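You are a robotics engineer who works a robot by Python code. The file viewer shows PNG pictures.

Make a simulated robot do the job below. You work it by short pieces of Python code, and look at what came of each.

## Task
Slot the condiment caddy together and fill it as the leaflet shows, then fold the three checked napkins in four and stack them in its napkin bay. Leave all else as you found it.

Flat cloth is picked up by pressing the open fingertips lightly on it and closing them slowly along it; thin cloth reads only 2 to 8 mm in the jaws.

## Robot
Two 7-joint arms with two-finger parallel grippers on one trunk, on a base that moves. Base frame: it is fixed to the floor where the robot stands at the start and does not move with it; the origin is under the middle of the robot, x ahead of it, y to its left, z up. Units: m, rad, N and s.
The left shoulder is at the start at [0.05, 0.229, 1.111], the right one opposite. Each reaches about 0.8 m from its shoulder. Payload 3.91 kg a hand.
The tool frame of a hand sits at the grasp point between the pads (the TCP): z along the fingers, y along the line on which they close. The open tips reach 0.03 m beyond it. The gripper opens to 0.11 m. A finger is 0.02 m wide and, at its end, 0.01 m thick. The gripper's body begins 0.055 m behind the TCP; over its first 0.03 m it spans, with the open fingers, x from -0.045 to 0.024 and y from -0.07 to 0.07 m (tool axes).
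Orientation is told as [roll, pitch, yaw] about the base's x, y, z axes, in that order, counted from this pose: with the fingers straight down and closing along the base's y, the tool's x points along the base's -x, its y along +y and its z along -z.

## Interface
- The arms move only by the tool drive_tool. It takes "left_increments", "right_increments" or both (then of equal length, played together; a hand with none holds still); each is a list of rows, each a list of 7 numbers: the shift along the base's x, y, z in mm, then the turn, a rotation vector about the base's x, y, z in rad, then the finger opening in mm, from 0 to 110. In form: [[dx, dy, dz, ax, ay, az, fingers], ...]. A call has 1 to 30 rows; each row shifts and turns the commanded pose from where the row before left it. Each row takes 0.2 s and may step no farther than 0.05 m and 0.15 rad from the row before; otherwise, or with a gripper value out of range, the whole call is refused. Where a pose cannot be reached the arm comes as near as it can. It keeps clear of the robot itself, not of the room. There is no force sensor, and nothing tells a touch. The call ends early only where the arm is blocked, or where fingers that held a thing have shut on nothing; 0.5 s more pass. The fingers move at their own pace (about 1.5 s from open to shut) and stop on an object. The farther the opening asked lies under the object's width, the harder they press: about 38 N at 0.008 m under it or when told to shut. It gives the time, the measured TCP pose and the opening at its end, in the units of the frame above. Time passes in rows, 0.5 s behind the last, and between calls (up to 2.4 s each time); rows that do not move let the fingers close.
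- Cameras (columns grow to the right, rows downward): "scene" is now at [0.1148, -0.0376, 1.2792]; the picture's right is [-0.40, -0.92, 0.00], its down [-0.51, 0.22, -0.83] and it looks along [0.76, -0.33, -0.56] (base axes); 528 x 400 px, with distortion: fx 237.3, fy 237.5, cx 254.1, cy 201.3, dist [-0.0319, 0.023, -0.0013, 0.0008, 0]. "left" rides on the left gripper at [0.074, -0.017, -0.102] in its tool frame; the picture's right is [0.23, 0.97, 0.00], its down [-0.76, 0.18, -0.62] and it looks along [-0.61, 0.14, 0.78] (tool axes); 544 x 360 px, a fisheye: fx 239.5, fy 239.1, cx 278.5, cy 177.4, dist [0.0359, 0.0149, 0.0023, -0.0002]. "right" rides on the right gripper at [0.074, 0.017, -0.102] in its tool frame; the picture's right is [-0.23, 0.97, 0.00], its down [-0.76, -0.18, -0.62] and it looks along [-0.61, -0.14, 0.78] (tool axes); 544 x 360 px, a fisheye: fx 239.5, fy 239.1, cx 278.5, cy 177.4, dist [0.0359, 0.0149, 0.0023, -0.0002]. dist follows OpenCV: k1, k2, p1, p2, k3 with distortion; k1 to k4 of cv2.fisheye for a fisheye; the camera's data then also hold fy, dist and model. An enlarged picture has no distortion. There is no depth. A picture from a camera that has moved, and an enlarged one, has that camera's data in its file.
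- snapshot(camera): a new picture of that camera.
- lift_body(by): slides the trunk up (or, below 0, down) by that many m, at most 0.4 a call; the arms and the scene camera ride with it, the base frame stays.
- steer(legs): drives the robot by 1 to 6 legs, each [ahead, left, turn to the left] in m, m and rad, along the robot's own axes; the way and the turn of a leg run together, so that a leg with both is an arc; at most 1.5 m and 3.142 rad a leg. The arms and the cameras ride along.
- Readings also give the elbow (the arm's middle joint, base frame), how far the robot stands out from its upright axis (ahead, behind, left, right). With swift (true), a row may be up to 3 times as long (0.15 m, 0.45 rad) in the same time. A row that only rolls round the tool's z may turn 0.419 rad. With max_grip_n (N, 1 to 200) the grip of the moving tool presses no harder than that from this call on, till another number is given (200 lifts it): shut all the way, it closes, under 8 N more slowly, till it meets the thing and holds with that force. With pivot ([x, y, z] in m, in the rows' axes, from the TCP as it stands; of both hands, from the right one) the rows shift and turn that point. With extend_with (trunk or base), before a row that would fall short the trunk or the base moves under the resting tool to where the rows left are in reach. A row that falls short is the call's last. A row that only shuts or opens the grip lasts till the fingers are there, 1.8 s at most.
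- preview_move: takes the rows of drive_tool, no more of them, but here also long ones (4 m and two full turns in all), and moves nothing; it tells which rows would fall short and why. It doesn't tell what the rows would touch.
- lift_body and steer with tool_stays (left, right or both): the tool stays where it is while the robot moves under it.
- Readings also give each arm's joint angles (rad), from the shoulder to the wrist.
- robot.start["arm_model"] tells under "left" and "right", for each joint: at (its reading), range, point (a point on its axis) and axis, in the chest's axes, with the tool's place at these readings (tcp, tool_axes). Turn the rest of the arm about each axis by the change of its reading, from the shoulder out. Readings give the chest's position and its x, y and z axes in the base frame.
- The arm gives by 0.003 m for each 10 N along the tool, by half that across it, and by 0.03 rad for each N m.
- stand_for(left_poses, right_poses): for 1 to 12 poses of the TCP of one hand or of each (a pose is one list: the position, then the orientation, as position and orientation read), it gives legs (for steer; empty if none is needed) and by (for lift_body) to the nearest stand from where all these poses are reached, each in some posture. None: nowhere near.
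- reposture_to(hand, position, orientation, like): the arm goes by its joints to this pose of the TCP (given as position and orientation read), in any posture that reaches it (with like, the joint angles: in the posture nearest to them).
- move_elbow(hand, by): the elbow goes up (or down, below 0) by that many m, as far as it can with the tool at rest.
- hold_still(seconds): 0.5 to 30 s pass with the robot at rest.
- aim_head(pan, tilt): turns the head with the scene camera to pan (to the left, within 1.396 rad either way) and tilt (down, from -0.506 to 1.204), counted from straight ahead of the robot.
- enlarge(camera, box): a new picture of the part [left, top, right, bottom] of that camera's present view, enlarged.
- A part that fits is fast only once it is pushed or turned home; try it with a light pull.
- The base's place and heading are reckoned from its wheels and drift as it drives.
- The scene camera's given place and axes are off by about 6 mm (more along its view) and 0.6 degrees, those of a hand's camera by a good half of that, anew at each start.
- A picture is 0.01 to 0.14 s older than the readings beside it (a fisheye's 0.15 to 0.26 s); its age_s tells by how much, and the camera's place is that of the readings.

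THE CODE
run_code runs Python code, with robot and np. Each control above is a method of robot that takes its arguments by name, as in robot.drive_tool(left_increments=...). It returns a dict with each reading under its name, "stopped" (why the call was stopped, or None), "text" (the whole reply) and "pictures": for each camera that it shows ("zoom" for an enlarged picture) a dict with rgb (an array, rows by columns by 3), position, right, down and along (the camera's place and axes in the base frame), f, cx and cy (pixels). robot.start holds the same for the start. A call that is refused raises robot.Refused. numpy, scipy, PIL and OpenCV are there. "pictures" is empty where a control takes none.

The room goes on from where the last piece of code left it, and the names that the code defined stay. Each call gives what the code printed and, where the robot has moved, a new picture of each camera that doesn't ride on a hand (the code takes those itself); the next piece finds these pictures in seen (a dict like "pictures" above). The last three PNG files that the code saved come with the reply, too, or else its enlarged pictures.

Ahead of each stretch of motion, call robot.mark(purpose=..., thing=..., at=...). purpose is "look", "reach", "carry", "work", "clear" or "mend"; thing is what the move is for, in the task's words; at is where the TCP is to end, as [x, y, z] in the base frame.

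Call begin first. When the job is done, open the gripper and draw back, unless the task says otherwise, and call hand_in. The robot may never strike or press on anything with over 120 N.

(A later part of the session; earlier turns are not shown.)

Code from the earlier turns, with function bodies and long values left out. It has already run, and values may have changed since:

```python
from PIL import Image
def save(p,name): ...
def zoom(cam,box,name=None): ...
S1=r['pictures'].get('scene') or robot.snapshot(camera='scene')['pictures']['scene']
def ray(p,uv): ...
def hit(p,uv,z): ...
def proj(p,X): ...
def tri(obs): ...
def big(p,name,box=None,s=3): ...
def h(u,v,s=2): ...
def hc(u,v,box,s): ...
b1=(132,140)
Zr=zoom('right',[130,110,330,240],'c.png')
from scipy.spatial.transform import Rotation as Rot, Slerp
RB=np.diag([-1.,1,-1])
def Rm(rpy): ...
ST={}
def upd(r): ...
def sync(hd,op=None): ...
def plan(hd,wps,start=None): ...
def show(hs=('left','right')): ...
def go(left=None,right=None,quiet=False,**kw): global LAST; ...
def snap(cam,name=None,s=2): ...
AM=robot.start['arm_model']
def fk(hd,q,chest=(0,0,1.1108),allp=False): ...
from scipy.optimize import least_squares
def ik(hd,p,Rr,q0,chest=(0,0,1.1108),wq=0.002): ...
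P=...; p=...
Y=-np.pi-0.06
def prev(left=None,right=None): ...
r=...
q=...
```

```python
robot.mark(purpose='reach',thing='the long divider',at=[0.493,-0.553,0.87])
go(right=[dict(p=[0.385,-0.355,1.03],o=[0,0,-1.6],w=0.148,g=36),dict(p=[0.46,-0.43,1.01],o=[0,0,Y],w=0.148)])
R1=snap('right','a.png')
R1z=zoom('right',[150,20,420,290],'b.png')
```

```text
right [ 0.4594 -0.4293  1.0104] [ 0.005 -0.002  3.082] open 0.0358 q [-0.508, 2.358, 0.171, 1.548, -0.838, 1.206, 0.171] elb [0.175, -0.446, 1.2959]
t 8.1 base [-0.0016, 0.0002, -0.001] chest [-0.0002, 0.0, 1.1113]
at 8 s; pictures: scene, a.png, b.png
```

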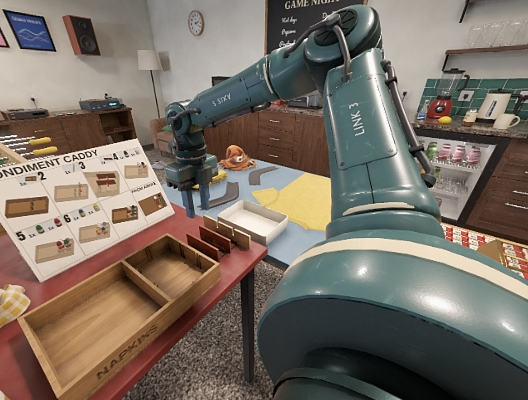

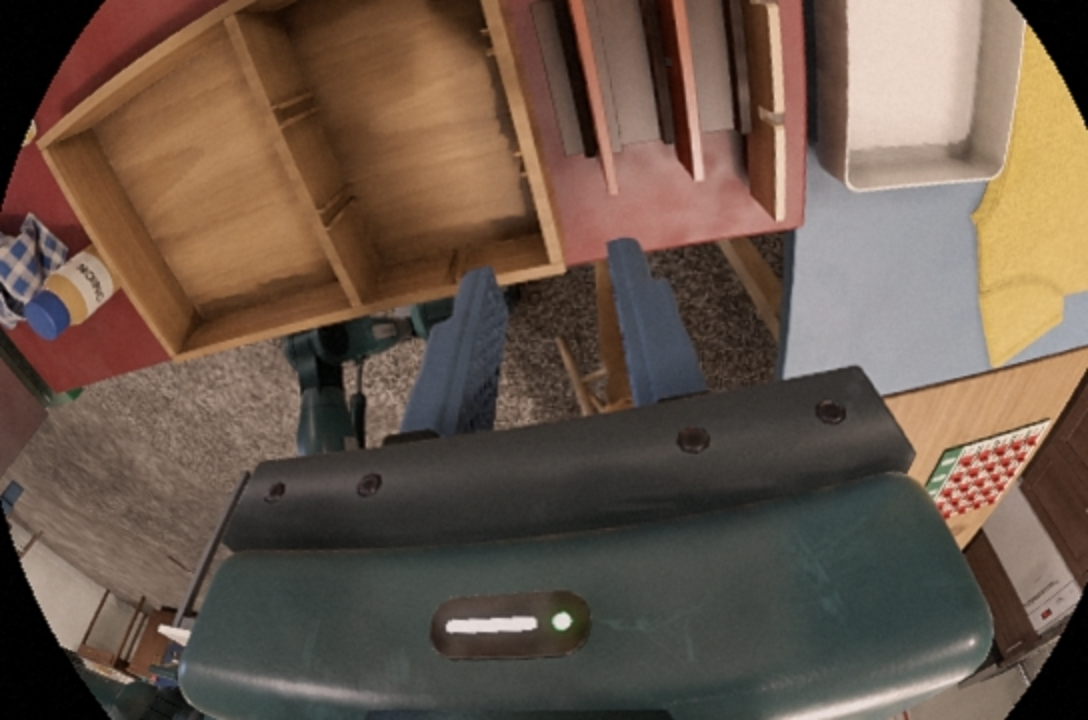

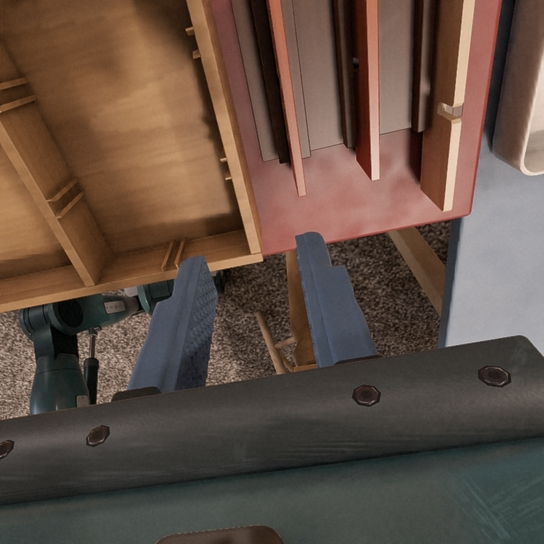

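```python
def zz(cam,box,name,s=2):
    p=robot.enlarge(camera=cam,box=box)['pictures']['zoom']; big(p,name,None,s); return p
A1=zz('scene',[178,205,266,271],'a.png')
B1=zz('right',[250,0,420,80],'b.png')
C1=zz('right',[110,0,290,120],'c.png')
for p in(A1,B1,C1): print(p['f'],p['cx'],p['cy'],p['rgb'].shape)
```

```text
1414.7 456.9 -20.5 (399, 528, 3)
575.3 82.1 685.5 (544, 544, 3)
508.1 514.7 605.4 (544, 544, 3)
at 8 s; pictures: a.png, b.png, c.png
```

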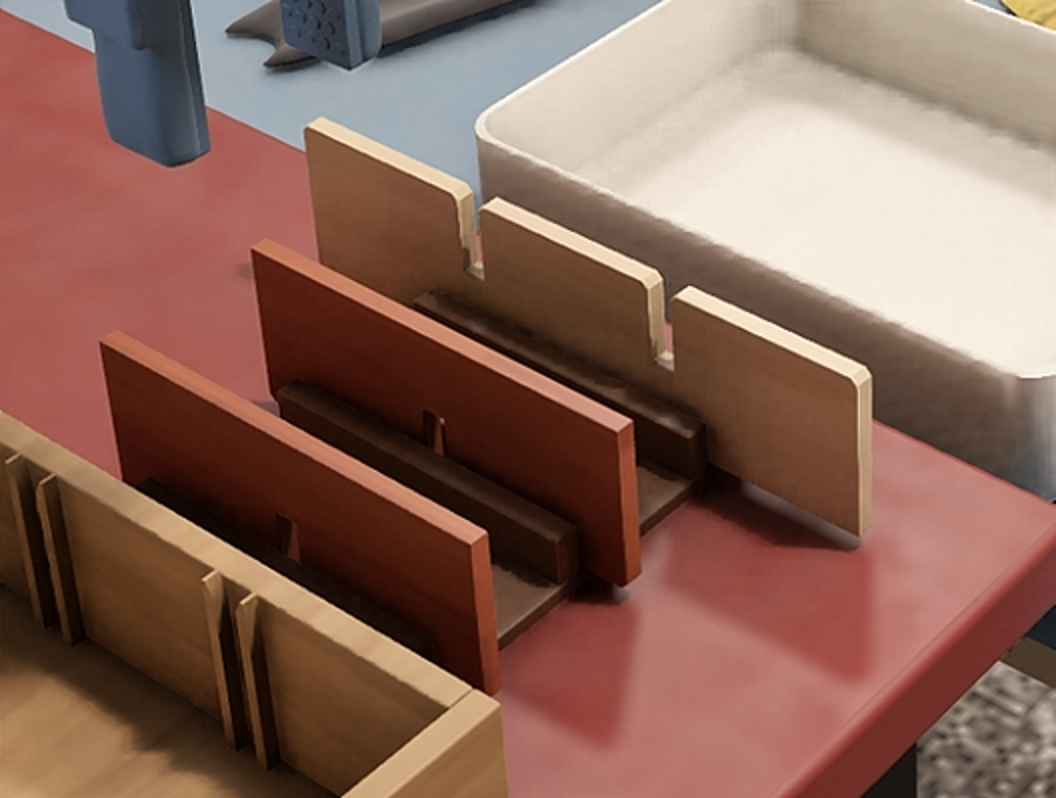

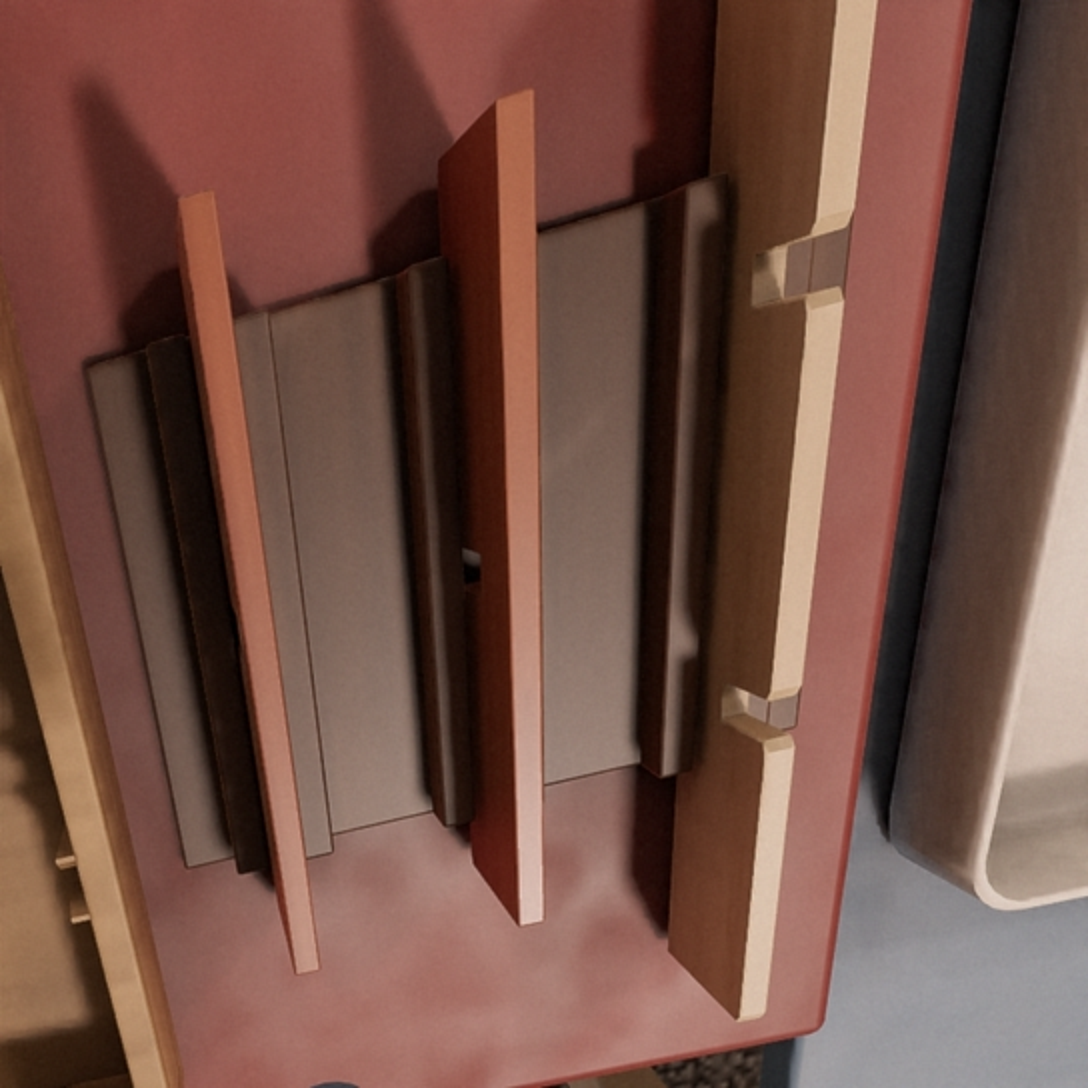

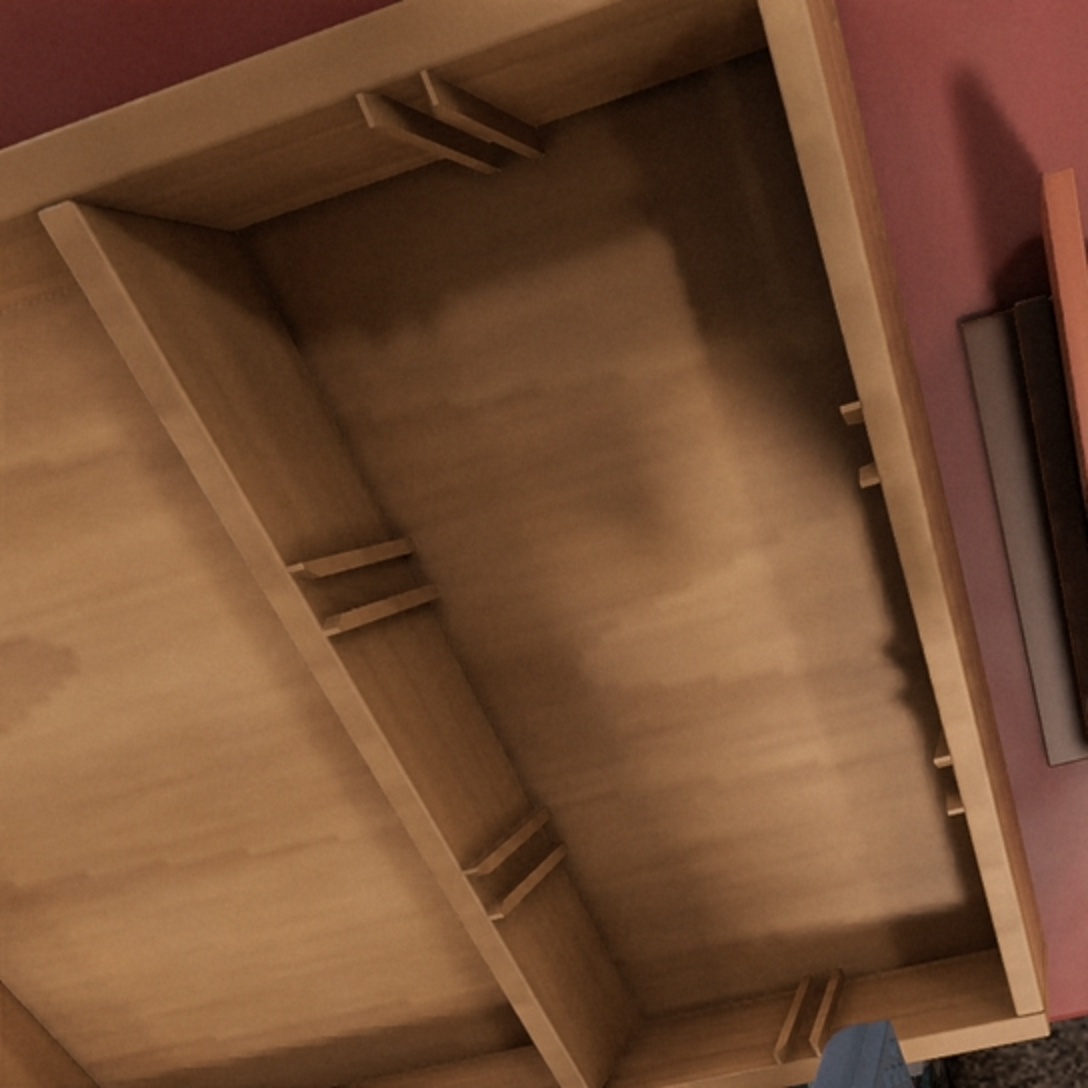

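```python
pts={'r1FL':((101,341),(179,197)),'r1FR':((116,331),(214,192)),'r1NL':((472,545),(296,974)),'r1NR':((487,532),(319,970)),
'r2FL':((250,248),(497,99)),'r2FR':((267,238),(533,89)),'r2NL':((617,432),(520,926)),'r2NR':((633,420),(544,922)),'r2NLbot':((626,586),(473,862)),
'LNL':((852,378),(738,1016)),'LNR':((867,366),(766,1012)),'LNbot':((861,536),(668,951)),
'Ln1L':((682,298),(764,752)),'Ln1R':((691,287),(794,748)),'Ln2L':((455,193),(815,215)),'Ln2R':((468,182),(854,207))}
for k,(a,b) in pts.items():
    X,e=tri([(A1,h(*a)),(B1,h(*b))]); print(k,X,e,hit(B1,h(*b),0.866))
print('cadNR',tri([(A1,h(499,703)),(C1,h(1048,1035))]))
print('rib',tri([(A1,h(243,603)),(C1,h(948,812))]),tri([(A1,h(205,580)),(C1,h(936,760))]),tri([(A1,h(40,483)),(C1,h(861,485))]))
```

```text
r1FL [ 0.5621 -0.4591  0.8641] [0.0036, 0.0036] [ 0.5596 -0.4618  0.866 ]
r1FR [ 0.5612 -0.464   0.8647] [0.004, 0.004] [ 0.5586 -0.467   0.866 ]
r1NL [ 0.4384 -0.4522  0.8599] [0.0014, 0.0014] [ 0.4397 -0.4533  0.866 ]
r1NR [ 0.438  -0.4572  0.8604] [0.0014, 0.0014] [ 0.4392 -0.4582  0.866 ]
r2FL [ 0.5576 -0.5062  0.8671] [0.0028, 0.0028] [ 0.5561 -0.5088  0.866 ]
r2FR [ 0.5569 -0.5114  0.8674] [0.0026, 0.0026] [ 0.5556 -0.5139  0.866 ]
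r2NL [ 0.4349 -0.5006  0.8616] [0.0007, 0.0007] [ 0.4362 -0.5003  0.866 ]
r2NR [ 0.4342 -0.5057  0.862 ] [0.0004, 0.0004] [ 0.4356 -0.5052  0.866 ]
r2NLbot [ 0.4351 -0.5009  0.8133] [0.0009, 0.0009] [ 0.4517 -0.4925  0.866 ]
LNL [ 0.3996 -0.5472  0.8612] [0.0011, 0.0011] [ 0.4028 -0.5443  0.866 ]
LNR [ 0.3989 -0.5531  0.8615] [0.001, 0.001] [ 0.402  -0.5502  0.866 ]
LNbot [ 0.3974 -0.5479  0.812 ] [0.0005, 0.0005] [ 0.4219 -0.5299  0.866 ]
Ln1L [ 0.4542 -0.5506  0.8626] [0.0008, 0.0008] [ 0.4558 -0.5484  0.866 ]
Ln1R [ 0.454  -0.555   0.8638] [0.0003, 0.0003] [ 0.4549 -0.5539  0.866 ]
Ln2L [ 0.5306 -0.5528  0.8673] [0.0005, 0.0005] [ 0.5303 -0.5538  0.866 ]
Ln2R [ 0.5299 -0.5577  0.8685] [0.0007, 0.0007] [ 0.5295 -0.5594  0.866 ]
cadNR (array([ 0.3992, -0.4156,  0.861 ]), [0.0016, 0.0016])
rib (array([ 0.465 , -0.4084,  0.8626]), [0.0027, 0.0027]) (array([ 0.4771, -0.4094,  0.8628]), [0.0031, 0.0031]) (array([ 0.531 , -0.4121,  0.8646]), [0.0043, 0.0043])
at 8 s; pictures: none, as the robot has not moved
```

```python
from PIL import ImageDraw
def toolT(hd,st=None):
    st=st or ST
    return np.array(st[hd+'_position']),Rm(st[hd+'_orientation']).as_matrix()@RB
def draw(p,X,name,s=2,lines=None,r=3):
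    im=Image.fromarray(p['rgb']).resize((int(p['rgb'].shape[1]*s),int(p['rgb'].shape[0]*s)),Image.BICUBIC); d=ImageDraw.Draw(im)
    if X is not None and len(X):
      for u,v in (proj(p,X)+.5)*s-.5: d.ellipse([u-r,v-r,u+r,v+r],outline=(0,255,0))
    for L in lines or []:
        L=np.array(L); pts=np.concatenate([np.linspace(L[i],L[i+1],12) for i in range(len(L)-1)])
        d.line([tuple(x) for x in (proj(p,pts)+.5)*s-.5],fill=(0,255,255))
    im.save(name)
F1=robot.enlarge(camera='right',box=[210,100,350,200])['pictures']['zoom']
p,T=toolT('right'); o=ST['right_opening']/2
X=[p+T@np.array([x,y,z]) for x in(-.01,.01) for y in(-o,o) for z in(0.03,0.0)]
draw(F1,X,'a.png')
D1=zz('right',[20,0,170,180],'b.png')
E1=zz('scene',[122,222,226,300],'c.png')
ST1=dict(ST)
```

```text
at 8 s; pictures: a.png, b.png, c.png
```

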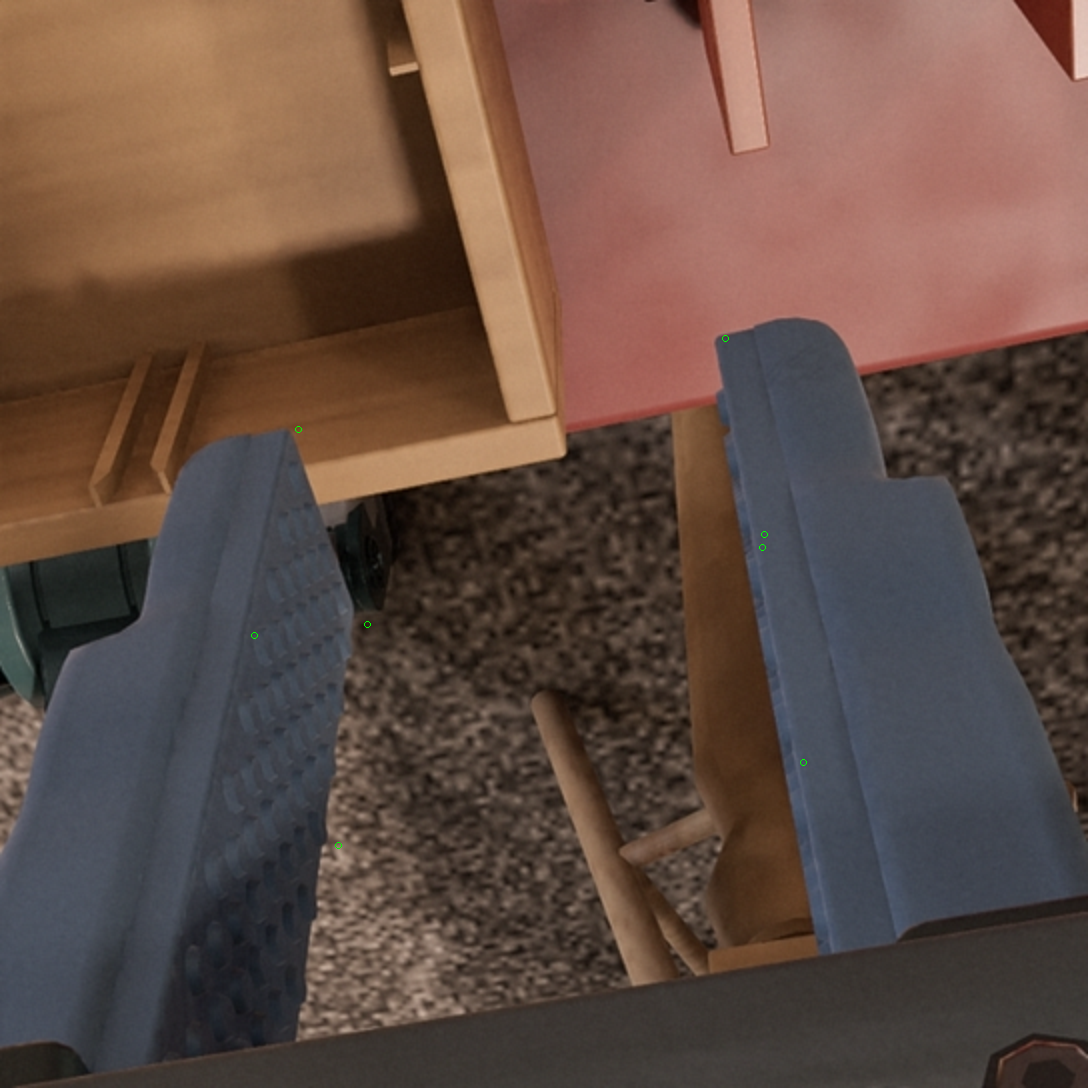

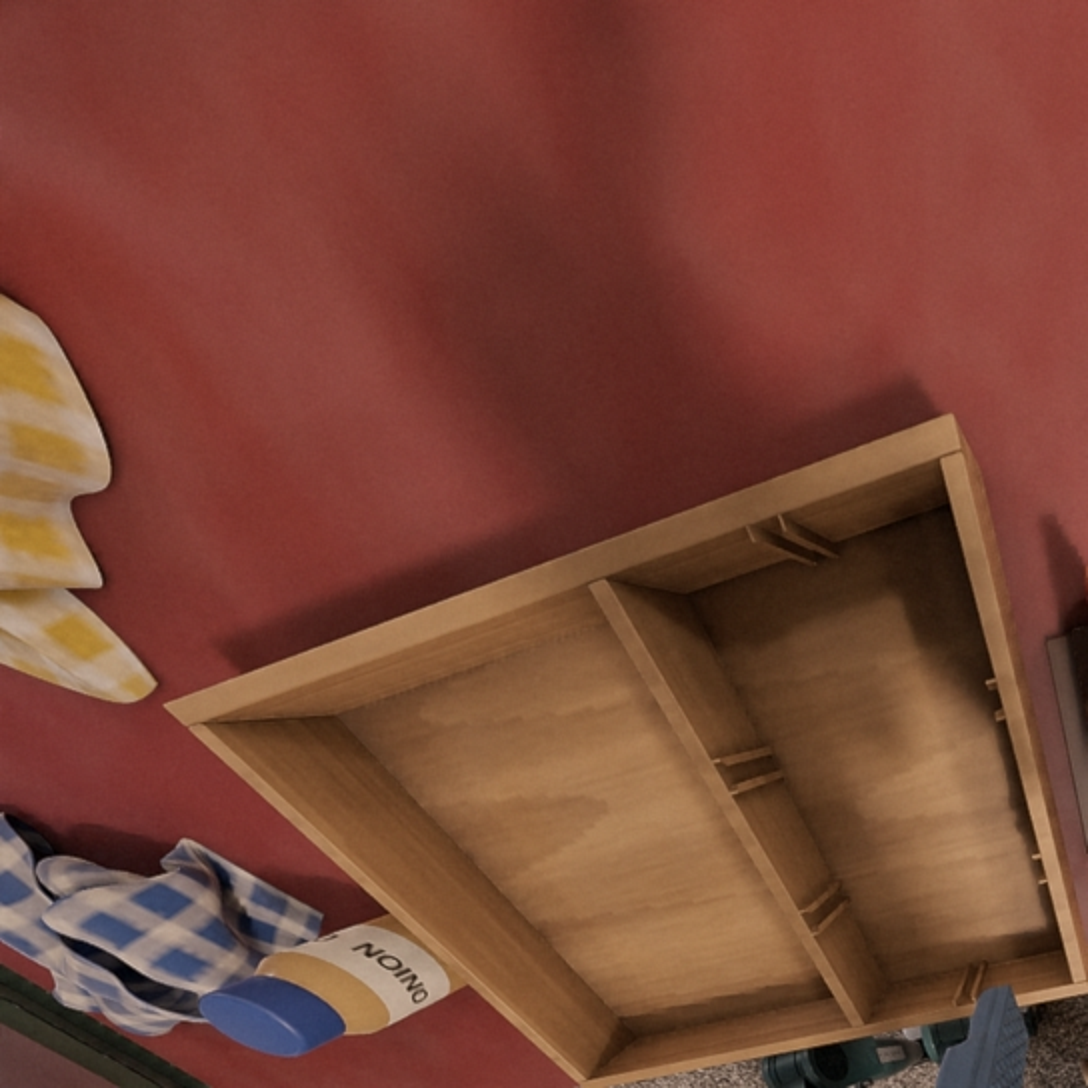

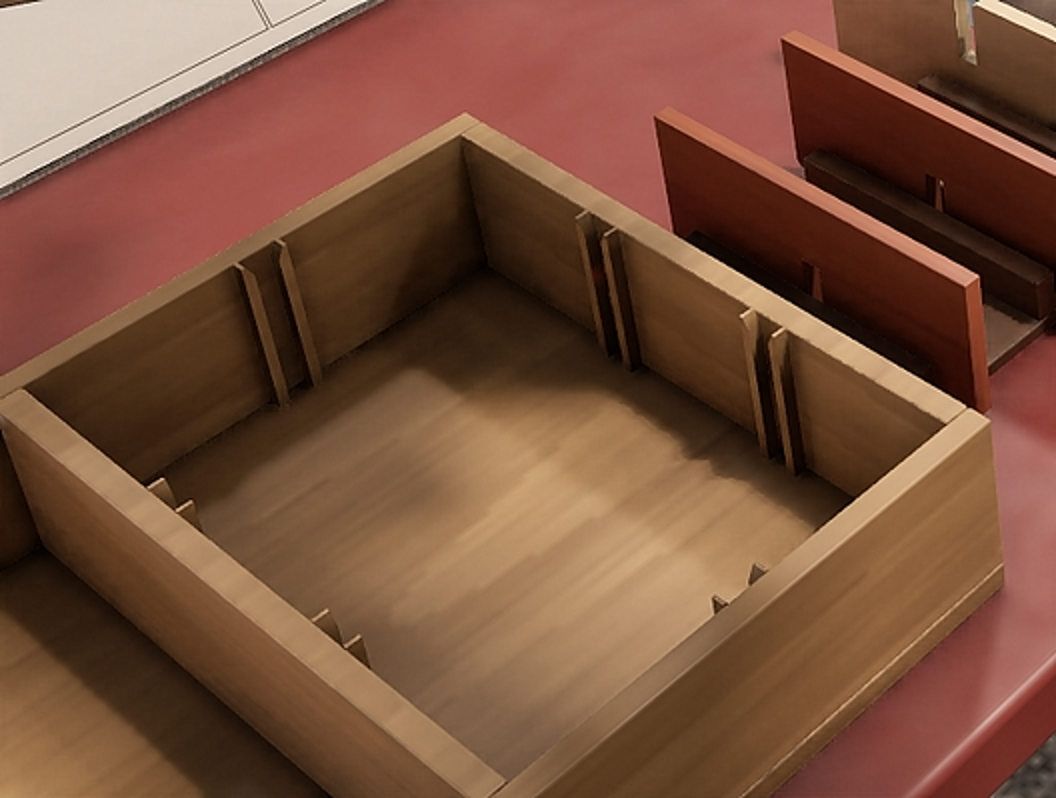

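```python
def corr(p,c):
    # c: 3 shift + 3 rotvec in the camera's own axes
    R=np.array([p['right'],p['down'],p['along']]).T
    U,_,V=np.linalg.svd(R); R=U@V
    q=dict(p); q['position']=np.array(p['position'])+R@c[:3]; R2=R@Rot.from_rotvec(c[3:]).as_matrix()
    q['right'],q['down'],q['along']=R2.T; return q
def wcorr(p,w):
    q=dict(p); Rw=Rot.from_rotvec(w[3:]).as_matrix(); q['position']=np.array(p['position'])+w[:3]
    for k in('right','down','along'): q[k]=Rw@np.array(p[k])
    return q
class BA:
    def __init__(s): s.P={}; s.obs=[]
    def par(s,n,v,sig): v=np.atleast_1d(np.array(v,float)); s.P[n]=[v.copy(),v.copy(),np.ones(len(v))*sig]
    def add(s,p,cam,pose,fn,uv,sig=0.6): s.obs.append((p,cam,pose,fn,np.array(uv,float),sig))
    def cam(s,p,cam,pose,V=None):
        V=V or s.V(); q=corr(p,V[cam]); return wcorr(q,V[pose]) if pose else q
    def V(s): return {k:v[0] for k,v in s.P.items()}
    def solve(s,verb=True):
        names=list(s.P); x0=np.concatenate([s.P[n][0] for n in names]); pr=np.concatenate([s.P[n][1] for n in names]); sg=np.concatenate([s.P[n][2] for n in names])
        def un(x):
            V={};i=0
            for n in names: k=len(s.P[n][0]); V[n]=x[i:i+k]; i+=k
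            return V
        def f(x):
            V=un(x); out=[]; cc={}
            for p,cam,pose,fn,uv,sig in s.obs:
                key=(id(p),cam,pose)
                if key not in cc: cc[key]=s.cam(p,cam,pose,V)
                out.append((proj(cc[key],fn(V))[0]-uv)/sig)
            return np.r_[np.concatenate(out),(x-pr)/sg]
        r=least_squares(f,x0,x_scale=np.minimum(sg,0.01),loss='soft_l1',f_scale=2); V=un(r.x)
        for n in names: s.P[n][0]=V[n]
        s.res=r.fun[:2*len(s.obs)].reshape(-1,2); cov=np.linalg.inv(r.jac.T@r.jac); s.sd=un(np.sqrt(np.diag(cov)))
        if verb:
            for n in names: print(n,V[n],'+-',s.sd[n])
            print('rms',np.sqrt((s.res**2).mean()),'bad',[(i,s.res[i].round(1)) for i in range(len(s.res)) if np.abs(s.res[i]).max()>3])
def frame(c,u,v,w=0):
    return np.array([c[0]+np.cos(c[2])*u-np.sin(c[2])*v,c[1]+np.sin(c[2])*u+np.cos(c[2])*v,c[3]+w])
ba=BA()
ba.par('cR',np.zeros(6),np.array([.002]*3+[.004]*3)); ba.par('cS',np.zeros(6),np.array([.005,.005,.008]+[.008]*3))
PS=np.array([.0015]*3+[.003]*3)
ba.par('p0',np.zeros(6),PS); ba.par('p1',np.zeros(6),1e-5)
ba.par('cad',[0.5,-0.35,-0.07,0.865],0.1)
ba.par('dim',[0.196,0.127,0.008,0.008,0.196,0.006,0.033,0.056],0.02) # Li,Wi,t,tm,Wn,ribhalf,rib pos,H
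def cp(name,key='cad'):
    def fn(V):
        Li,Wi,t,tm,Wn,rh,rp,H=V['dim']; a=Li/2; b=Wi/2
        D={'FRo':(a+t,-b-t),'FRi':(a,-b),'NRo':(-a-t,-b-t),'NRi':(-a,-b),'FMr':(a,b),'FMl':(a,b+tm),'NMr':(-a,b),'NMl':(-a,b+tm),
           'FLo':(a+t,b+tm+Wn+t),'FLi':(a,b+tm+Wn),'NLo':(-a-t,b+tm+Wn+t),'NLi':(-a,b+tm+Wn),'fl':(a,rh),'fr':(a,-rh),'nl':(-a,rh),'nr':(-a,-rh),
           'm1':(rp+rh,b),'m2':(rp-rh,b),'m3':(-rp+rh,b),'m4':(-rp-rh,b),'r1':(rp+rh,-b),'r2':(rp-rh,-b),'r3':(-rp+rh,-b),'r4':(-rp-rh,-b),'NRb':(-a-t,-b-t,-H)}
        return frame(V[key],*D[name])
    return fn
for p,cam,pose,D in [(C1,'cR','p1',{'FMl':(39,211),'FMr':(73,201),'fl':(358,95),'fr':(422,71),'m1':(289,567),'m2':(327,634),'m3':(466,872),'m4':(491,917),'NRo':(1048,1035),'NRi':(1016,1015),'r1':(860,403),'r2':(879,483),'r3':(951,758),'r4':(963,811)}),
  (D1,'cR','p1',{'FRo':(952,414),'FRi':(941,459),'FLo':(164,705),'FLi':(206,724),'FMl':(589,585),'FMr':(606,579),'NMl':(853,1026),'NMr':(865,1024)}),
  (F1,'cR','p1',{'NRo':(565,456),'NRi':(511,421),'nl':(100,504),'nr':(167,491),'r4':(418,69)}),
  (E1,'cS',None,{'FRo':(465,113),'FRi':(461,138),'NRo':(990,420),'NRi':(948,423),'FMr':(22,389),'NMr':(506,783),'fl':(236,264),'fr':(274,241),'r1':(588,210),'r2':(615,229),'r3':(754,310),'r4':(783,329),'NRb':(1003,584)})]:
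    for k,uv in D.items(): ba.add(p,cam,pose,cp(k),h(*uv),0.8)
for k,uv in {'NRo':(234,228),'NMr':(463,205),'NMl':(477,203),'NRb':(254,179)}.items(): ba.add(Zr,'cR','p0',cp(k),uv,1.2)
# dividers
ba.par('r1',[0.5,-0.458,-0.06,0.865],0.1); ba.par('r2',[0.5,-0.506,-0.06,0.865],0.1); ba.par('L',[0.493,-0.553,-0.06,0.865],0.1)
ba.par('dd',[0.122,0.005,0.049,0.192,0.006,0.049],0.02); ba.par('ch',[0.002],0.001)
def dp(key,su,sv,bot=False,ch=False):
    def fn(V):
        l,t,H=V['dd'][3:] if key[0]=='L' else V['dd'][:3]
        return frame(V[key],su*(l/2-(V['ch'][0] if ch else 0)),sv*t/2,-H if bot else 0)
    return fn
for k,fn in {'r1FL':dp('r1',1,1),'r1FR':dp('r1',1,-1),'r1NL':dp('r1',-1,1),'r1NR':dp('r1',-1,-1),'r2FL':dp('r2',1,1),'r2FR':dp('r2',1,-1),'r2NL':dp('r2',-1,1),'r2NR':dp('r2',-1,-1),'r2NLbot':dp('r2',-1,1,True),'LNL':dp('L',-1,1,ch=True),'LNR':dp('L',-1,-1,ch=True),'LNbot':dp('L',-1,1,True)}.items():
    ba.add(A1,'cS',None,fn,h(*pts[k][0]),0.8); ba.add(B1,'cR','p1',fn,h(*pts[k][1]),0.8)
ba.add(A1,'cS',None,dp('L',1,1,ch=True),h(307,127),1); ba.add(A1,'cS',None,dp('L',1,-1,ch=True),h(322,116),1)
ba.add(Zr,'cR','p0',dp('L',-1,1,True),(79,222),1.5)
p_,T_=toolT('right',ST1); o_=ST1['right_opening']/2
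ba.add(F1,'cR','p1',lambda V,X=p_+T_@np.array([.01,-o_,.03]):X,h(290,430),2.5)
ba.add(F1,'cR','p1',lambda V,X=p_+T_@np.array([.01,o_,.03]):X,h(715,338),2.5)
ba.solve()
```

```text
cR [ 0.0016 -0.001  -0.0014 -0.0089 -0.0051 -0.0041] +- [0.0005 0.0005 0.0015 0.0024 0.0026 0.0031]
cS [ 0.0008  0.0038  0.0208 -0.0088  0.0037  0.0026] +- [0.0022 0.002  0.0039 0.0026 0.0034 0.0023]
p0 [-0.0007  0.0001 -0.001   0.002   0.0016 -0.0046] +- [0.0014 0.0013 0.0012 0.0027 0.0029 0.0031]
p1 [-0. -0.  0.  0.  0.  0.] +- [0. 0. 0. 0. 0. 0.]
cad [ 0.5046 -0.352  -0.0708  0.8571] +- [0.0007 0.0007 0.0036 0.0016]
dim [0.1951 0.1282 0.0076 0.0074 0.1895 0.0062 0.0337 0.0565] +- [0.0014 0.0009 0.0001 0.0003 0.0017 0.0001 0.0003 0.0008]
r1 [ 0.4969 -0.4604 -0.0712  0.8541] +- [0.0007 0.0005 0.0041 0.0017]
r2 [ 0.4936 -0.5095 -0.071   0.8543] +- [0.0007 0.0008 0.004  0.0017]
L [ 0.4902 -0.5587 -0.0708  0.8541] +- [0.0009 0.0011 0.0052 0.0017]
dd [0.1262 0.0053 0.0477 0.1937 0.006  0.0483] +- [0.0009 0.0002 0.0006 0.0017 0.0003 0.0007]
ch [0.0018] +- [0.0004]
rms 0.7453044428811979 bad []
at 8 s; pictures: none, as the robot has not moved
```

```python
Y=-np.pi-0.071
go(right=[dict(p=[0.485,-0.54,0.975],o=[0,0,Y]),dict(p=[0.4905,-0.5585,0.925],v=25)])
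ST2=dict(ST)
B2=zz('right',[170,0,400,170],'a.png')
C2=zz('right',[230,0,370,30],'b.png')
D2=zz('right',[60,0,220,170],'c.png')
```

```text
right [ 0.4892 -0.5586  0.9247] [-0.004  0.     3.07 ] open 0.0358 q [-0.93, 2.251, 0.255, 1.038, -0.777, 1.185, -0.211] elb [0.2209, -0.4669, 1.2138]
t 10.0 base [-0.0016, 0.0002, -0.001] chest [-0.0003, 0.0, 1.1113]
at 10 s; pictures: scene, a.png, b.png, c.png
```

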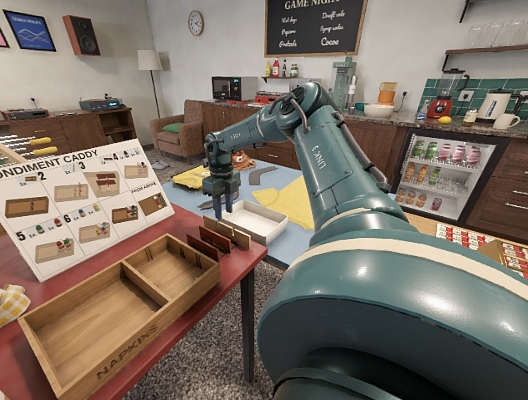

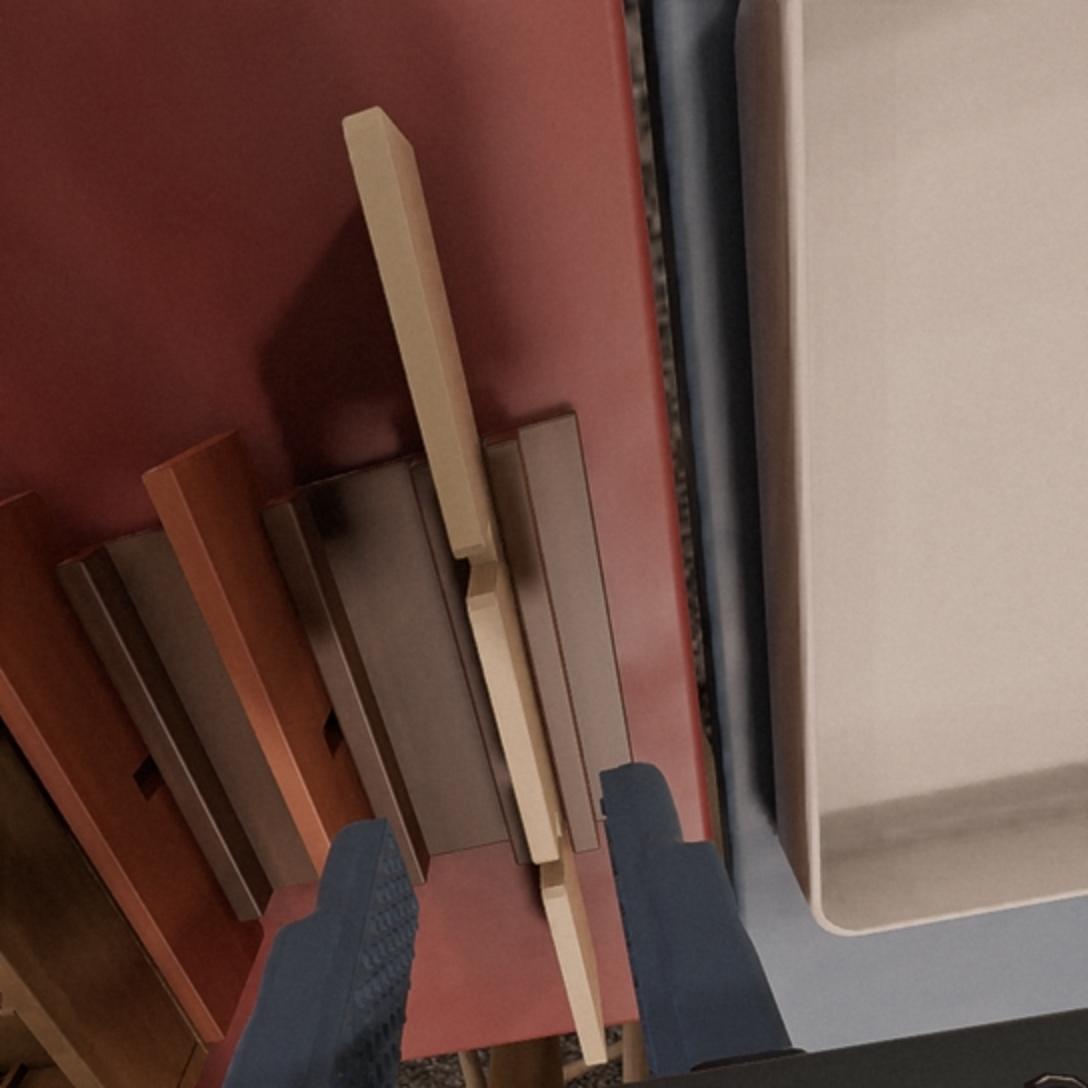

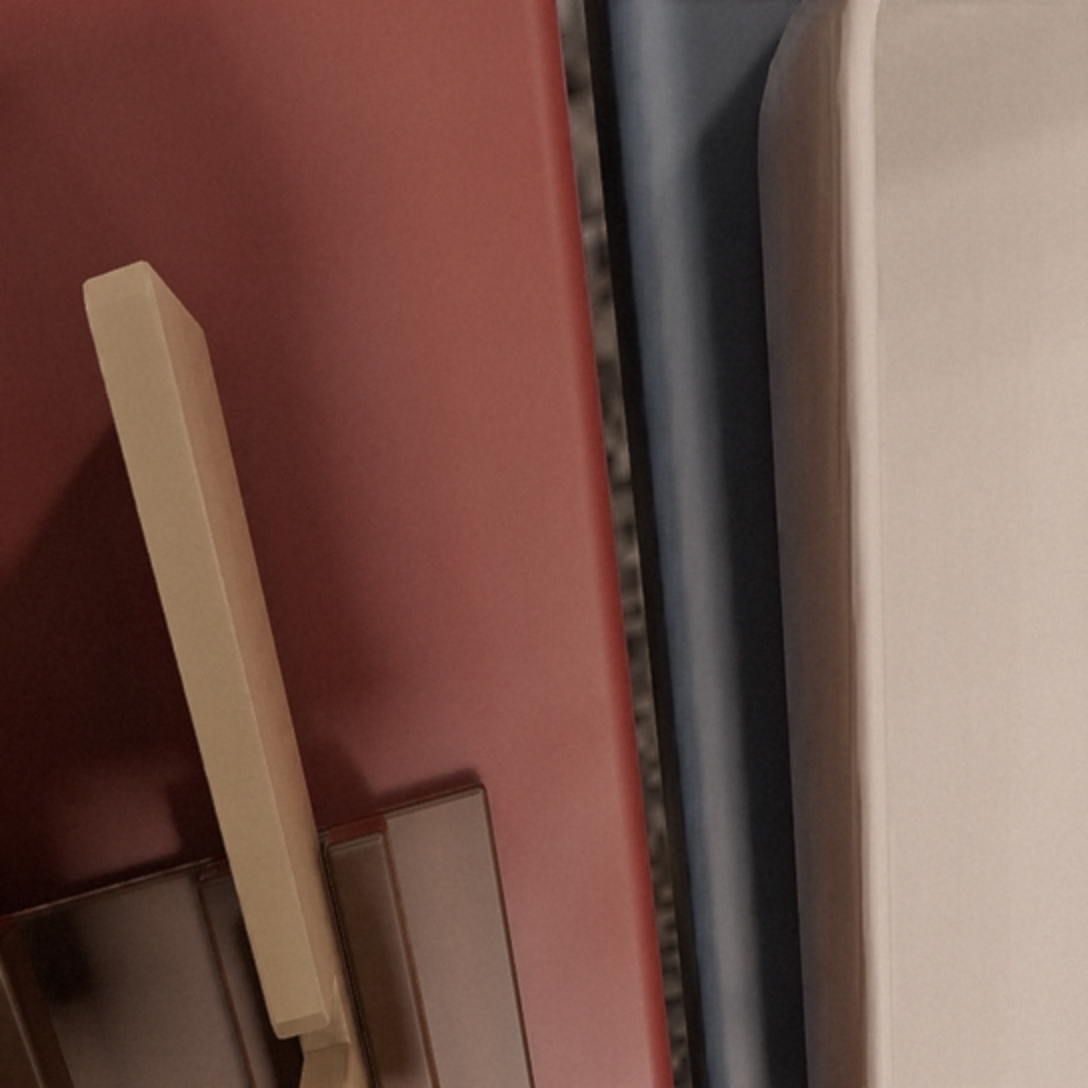

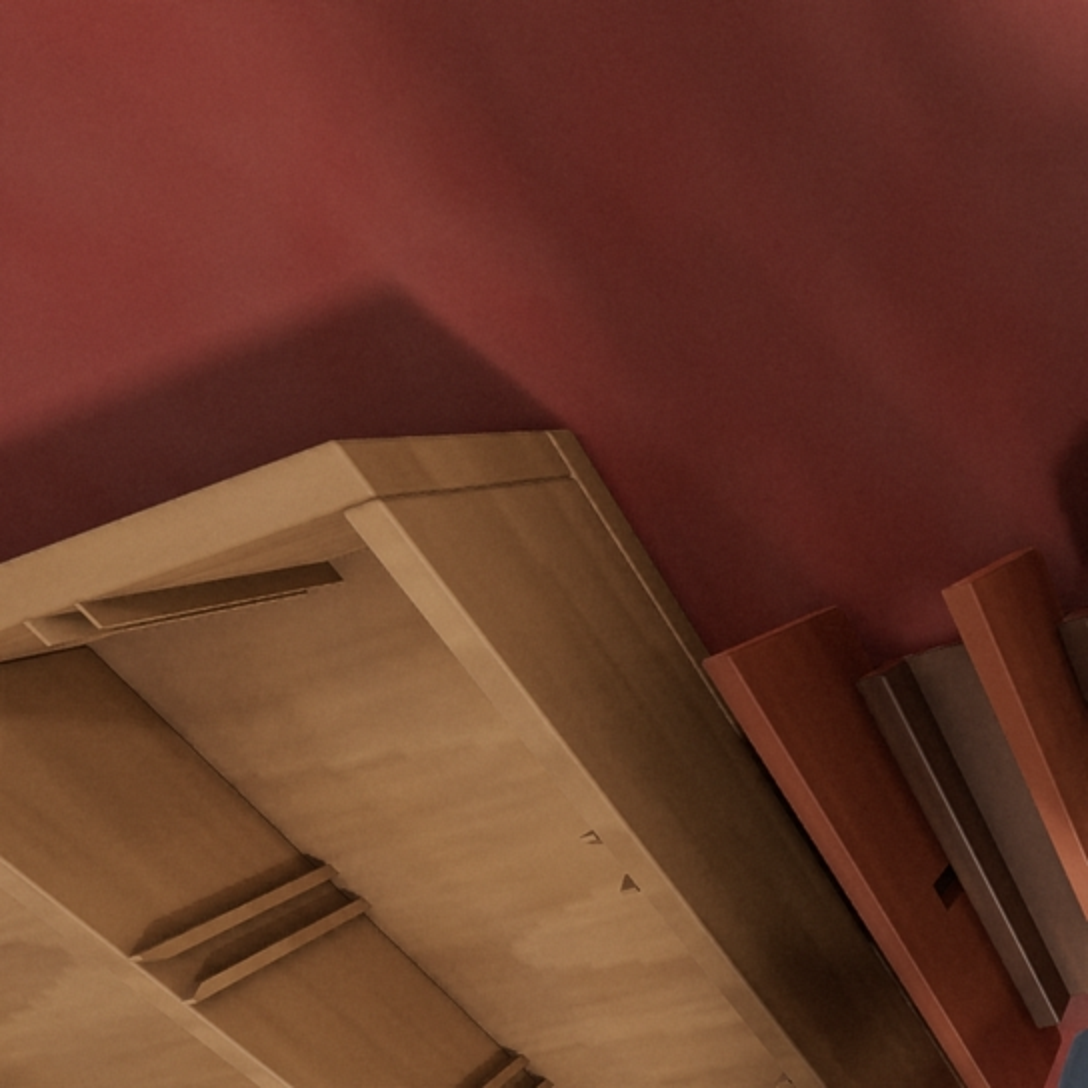

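```python
ba.par('p2',np.zeros(6),np.array([.001]*3+[.002]*3))
def dq(key,su,sv,w):
    def fn(V):
        l,t,H=V['dd'][3:] if key[0]=='L' else V['dd'][:3]
        return frame(V[key],su*l/2,sv*t/2,w(V))
    return fn
chz=lambda V:-V['ch'][0]
for fn,uv in [(dp('L',-1,1,ch=True),(586,1064)),(dp('L',-1,-1,ch=True),(607,1060)),(dq('L',1,1,chz),(343,118)),(dq('L',1,-1,chz),(379,106)),(dp('L',1,-1,True),(413,148)),
              (dp('r2',1,1),(142,474)),(dp('r2',1,-1),(171,466)),(dp('r2',1,-1,True),(235,431)),(dp('r1',-1,1),(205,1043)),(dp('r1',-1,-1),(222,1039))]:
    ba.add(B2,'cR','p2',fn,h(*uv),0.8)
for fn,uv in [(cp('FRo'),(335,440)),(cp('FRi'),(344,512)),(cp('fl'),(24,622)),(cp('fr'),(77,603)),(cp('m1'),(131,959)),(cp('m2'),(189,1003)),(dp('r1',1,1),(703,661)),(dp('r1',1,-1),(728,652)),(dp('r2',1,1),(942,590)),(dp('r2',1,-1),(971,581)),(dp('r2',1,-1,True),(1034,548)),(dp('r1',1,-1,True),(836,606))]:
    ba.add(D2,'cR','p2',fn,h(*uv),0.8)
def frb(V):
    Li,Wi,t,tm,Wn,rh,rp,H=V['dim']; return frame(V['cad'],Li/2+t,-Wi/2-t,-H)
ba.add(D2,'cR','p2',frb,h(570,430),0.8)
ba.solve()
```

```text
cR [ 0.0015 -0.0007 -0.0017 -0.0072 -0.0045 -0.0022] +- [0.0004 0.0005 0.0015 0.0018 0.0023 0.0027]
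cS [ 0.0008  0.0044  0.0189 -0.0079  0.0046  0.0026] +- [0.002  0.0019 0.0029 0.0023 0.003  0.0021]
p0 [-0.001   0.0002 -0.0008  0.0014  0.0017 -0.0039] +- [0.0014 0.0012 0.0012 0.0026 0.0029 0.0029]
p1 [-0. -0.  0.  0.  0.  0.] +- [0. 0. 0. 0. 0. 0.]
cad [ 0.5048 -0.3521 -0.0714  0.8563] +- [0.0007 0.0006 0.0032 0.0014]
dim [0.1958 0.1285 0.0077 0.0074 0.1895 0.0062 0.0337 0.0564] +- [0.001  0.0006 0.0001 0.0003 0.0014 0.0001 0.0002 0.0005]
r1 [ 0.4971 -0.4607 -0.0735  0.8535] +- [0.0007 0.0004 0.0036 0.0014]
r2 [ 0.4936 -0.51   -0.0725  0.8536] +- [0.0007 0.0006 0.0036 0.0014]
L [ 0.4902 -0.5595 -0.0719  0.8535] +- [0.0008 0.0008 0.0034 0.0015]
dd [0.1267 0.0053 0.047  0.1939 0.0057 0.0488] +- [0.0006 0.0001 0.0005 0.001  0.0002 0.0006]
ch [0.0016] +- [0.0003]
p2 [ 0.0005  0.0004  0.0001 -0.0005 -0.0009 -0.006 ] +- [0.0006 0.0007 0.0005 0.0015 0.0016 0.001 ]
rms 0.8570796164976677 bad [(88, array([-3.1, -0.2]))]
at 10 s; pictures: none, as the robot has not moved
```

```python
go(right=[dict(p=[0.4903,-0.5598,0.875],o=[0,0,-np.pi-0.067],v=25,g=26),dict(p=[0.4903,-0.5598,0.860],v=15),dict(g=0,n=1)])
ST3=dict(ST)
B3=zz('right',[170,0,400,170],'a.png')
A3=zz('scene',[178,195,266,261],'b.png')
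```

```text
right [ 0.4887 -0.56    0.8599] [-0.003 -0.002  3.079] open 0.0052 q [-1.105, 2.248, 0.293, 1.009, -0.745, 1.063, -0.244] elb [0.2359, -0.467, 1.1831]
t 11.9 base [-0.0016, 0.0002, -0.001] chest [-0.0002, -0.0001, 1.1113]
at 12 s; pictures: scene, a.png, b.png
```

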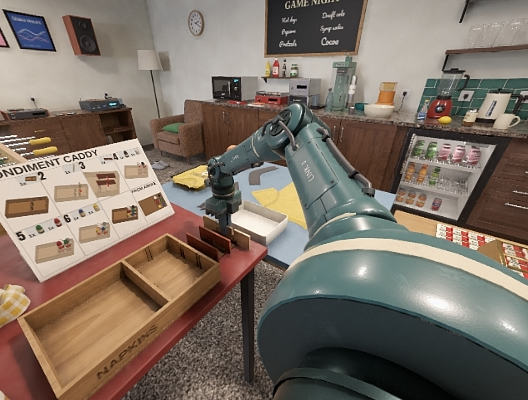

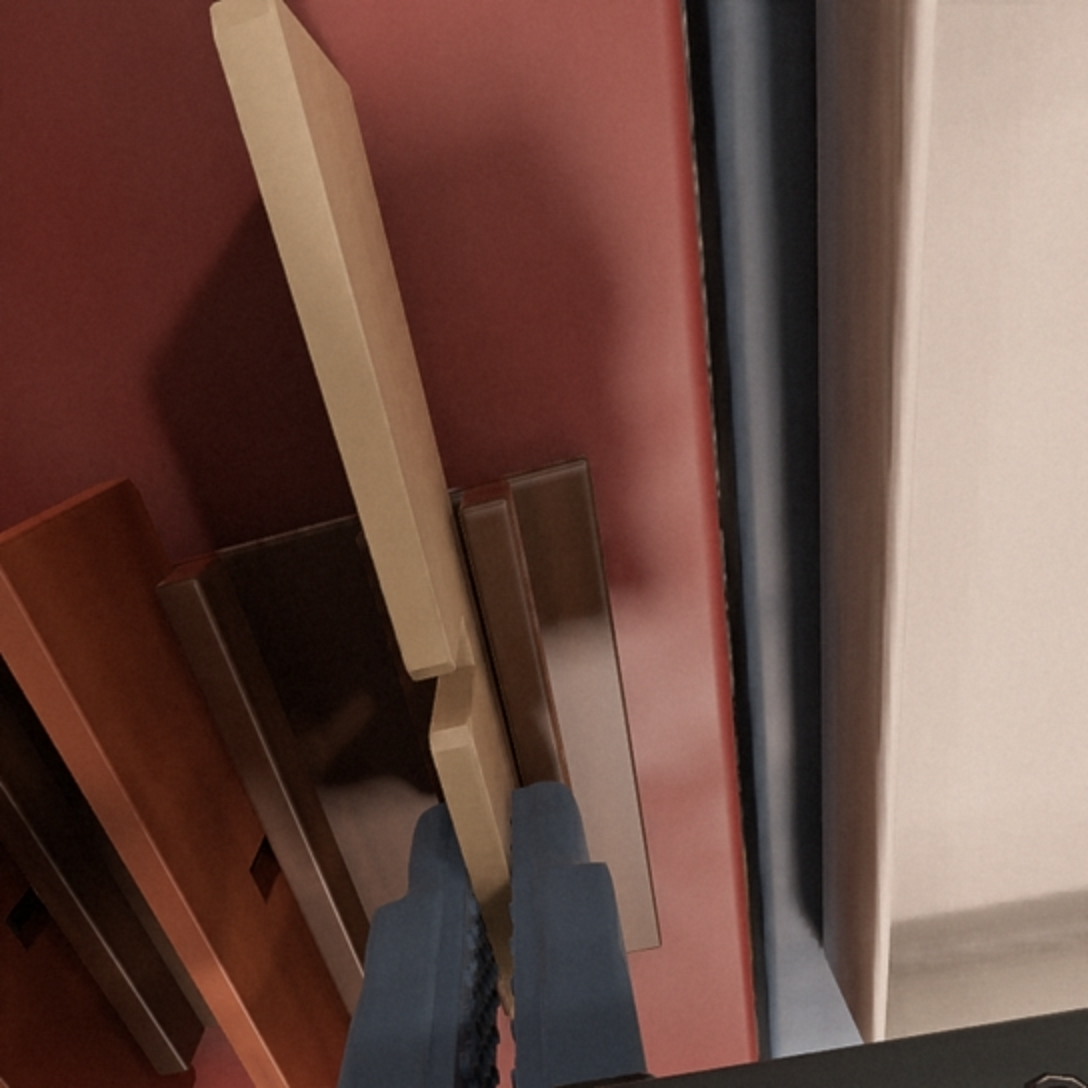

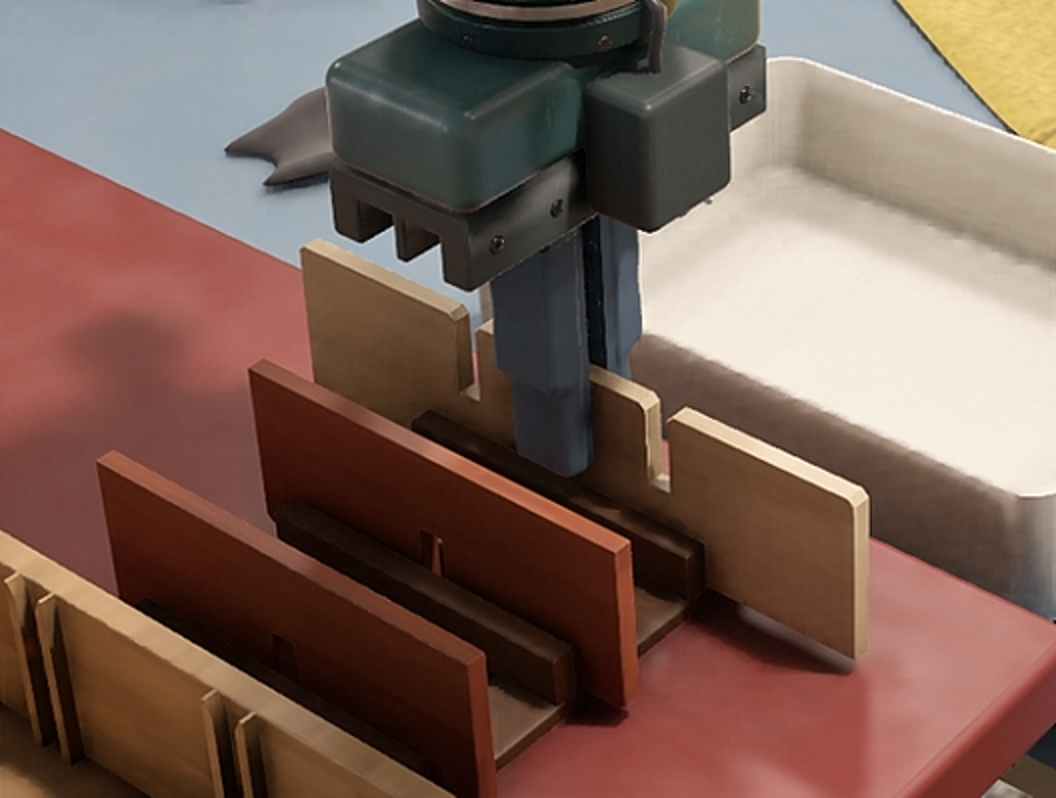

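```python
robot.mark(purpose='carry',thing='the long divider',at=[0.5036,-0.352,0.862])
go(right=[dict(d=[0,0,0.03],v=15),dict(p=[0.491,-0.553,0.925],v=30),dict(p=[0.493,-0.52,0.94]),dict(p=[0.502,-0.38,0.94],o=[0,0,-np.pi-0.070]),dict(p=[0.504,-0.352,0.928],v=25),dict(p=[0.504,-0.352,0.916],v=12)])
ST4=dict(ST)
B4=zz('right',[170,0,400,170],'a.png')
C4=zz('right',[215,0,330,10],'b.png')
E4=zz('scene',[122,212,226,290],'c.png')
```

```text
right [ 0.5025 -0.3516  0.9153] [0.    0.003 3.079] open 0.005 q [-0.895, 2.417, 0.452, 1.527, -0.97, 1.044, 0.417] elb [0.2471, -0.4281, 1.2459]
t 15.0 base [-0.0016, 0.0002, -0.001] chest [-0.0003, -0.0001, 1.111]
at 15 s; pictures: scene, a.png, b.png, c.png
```

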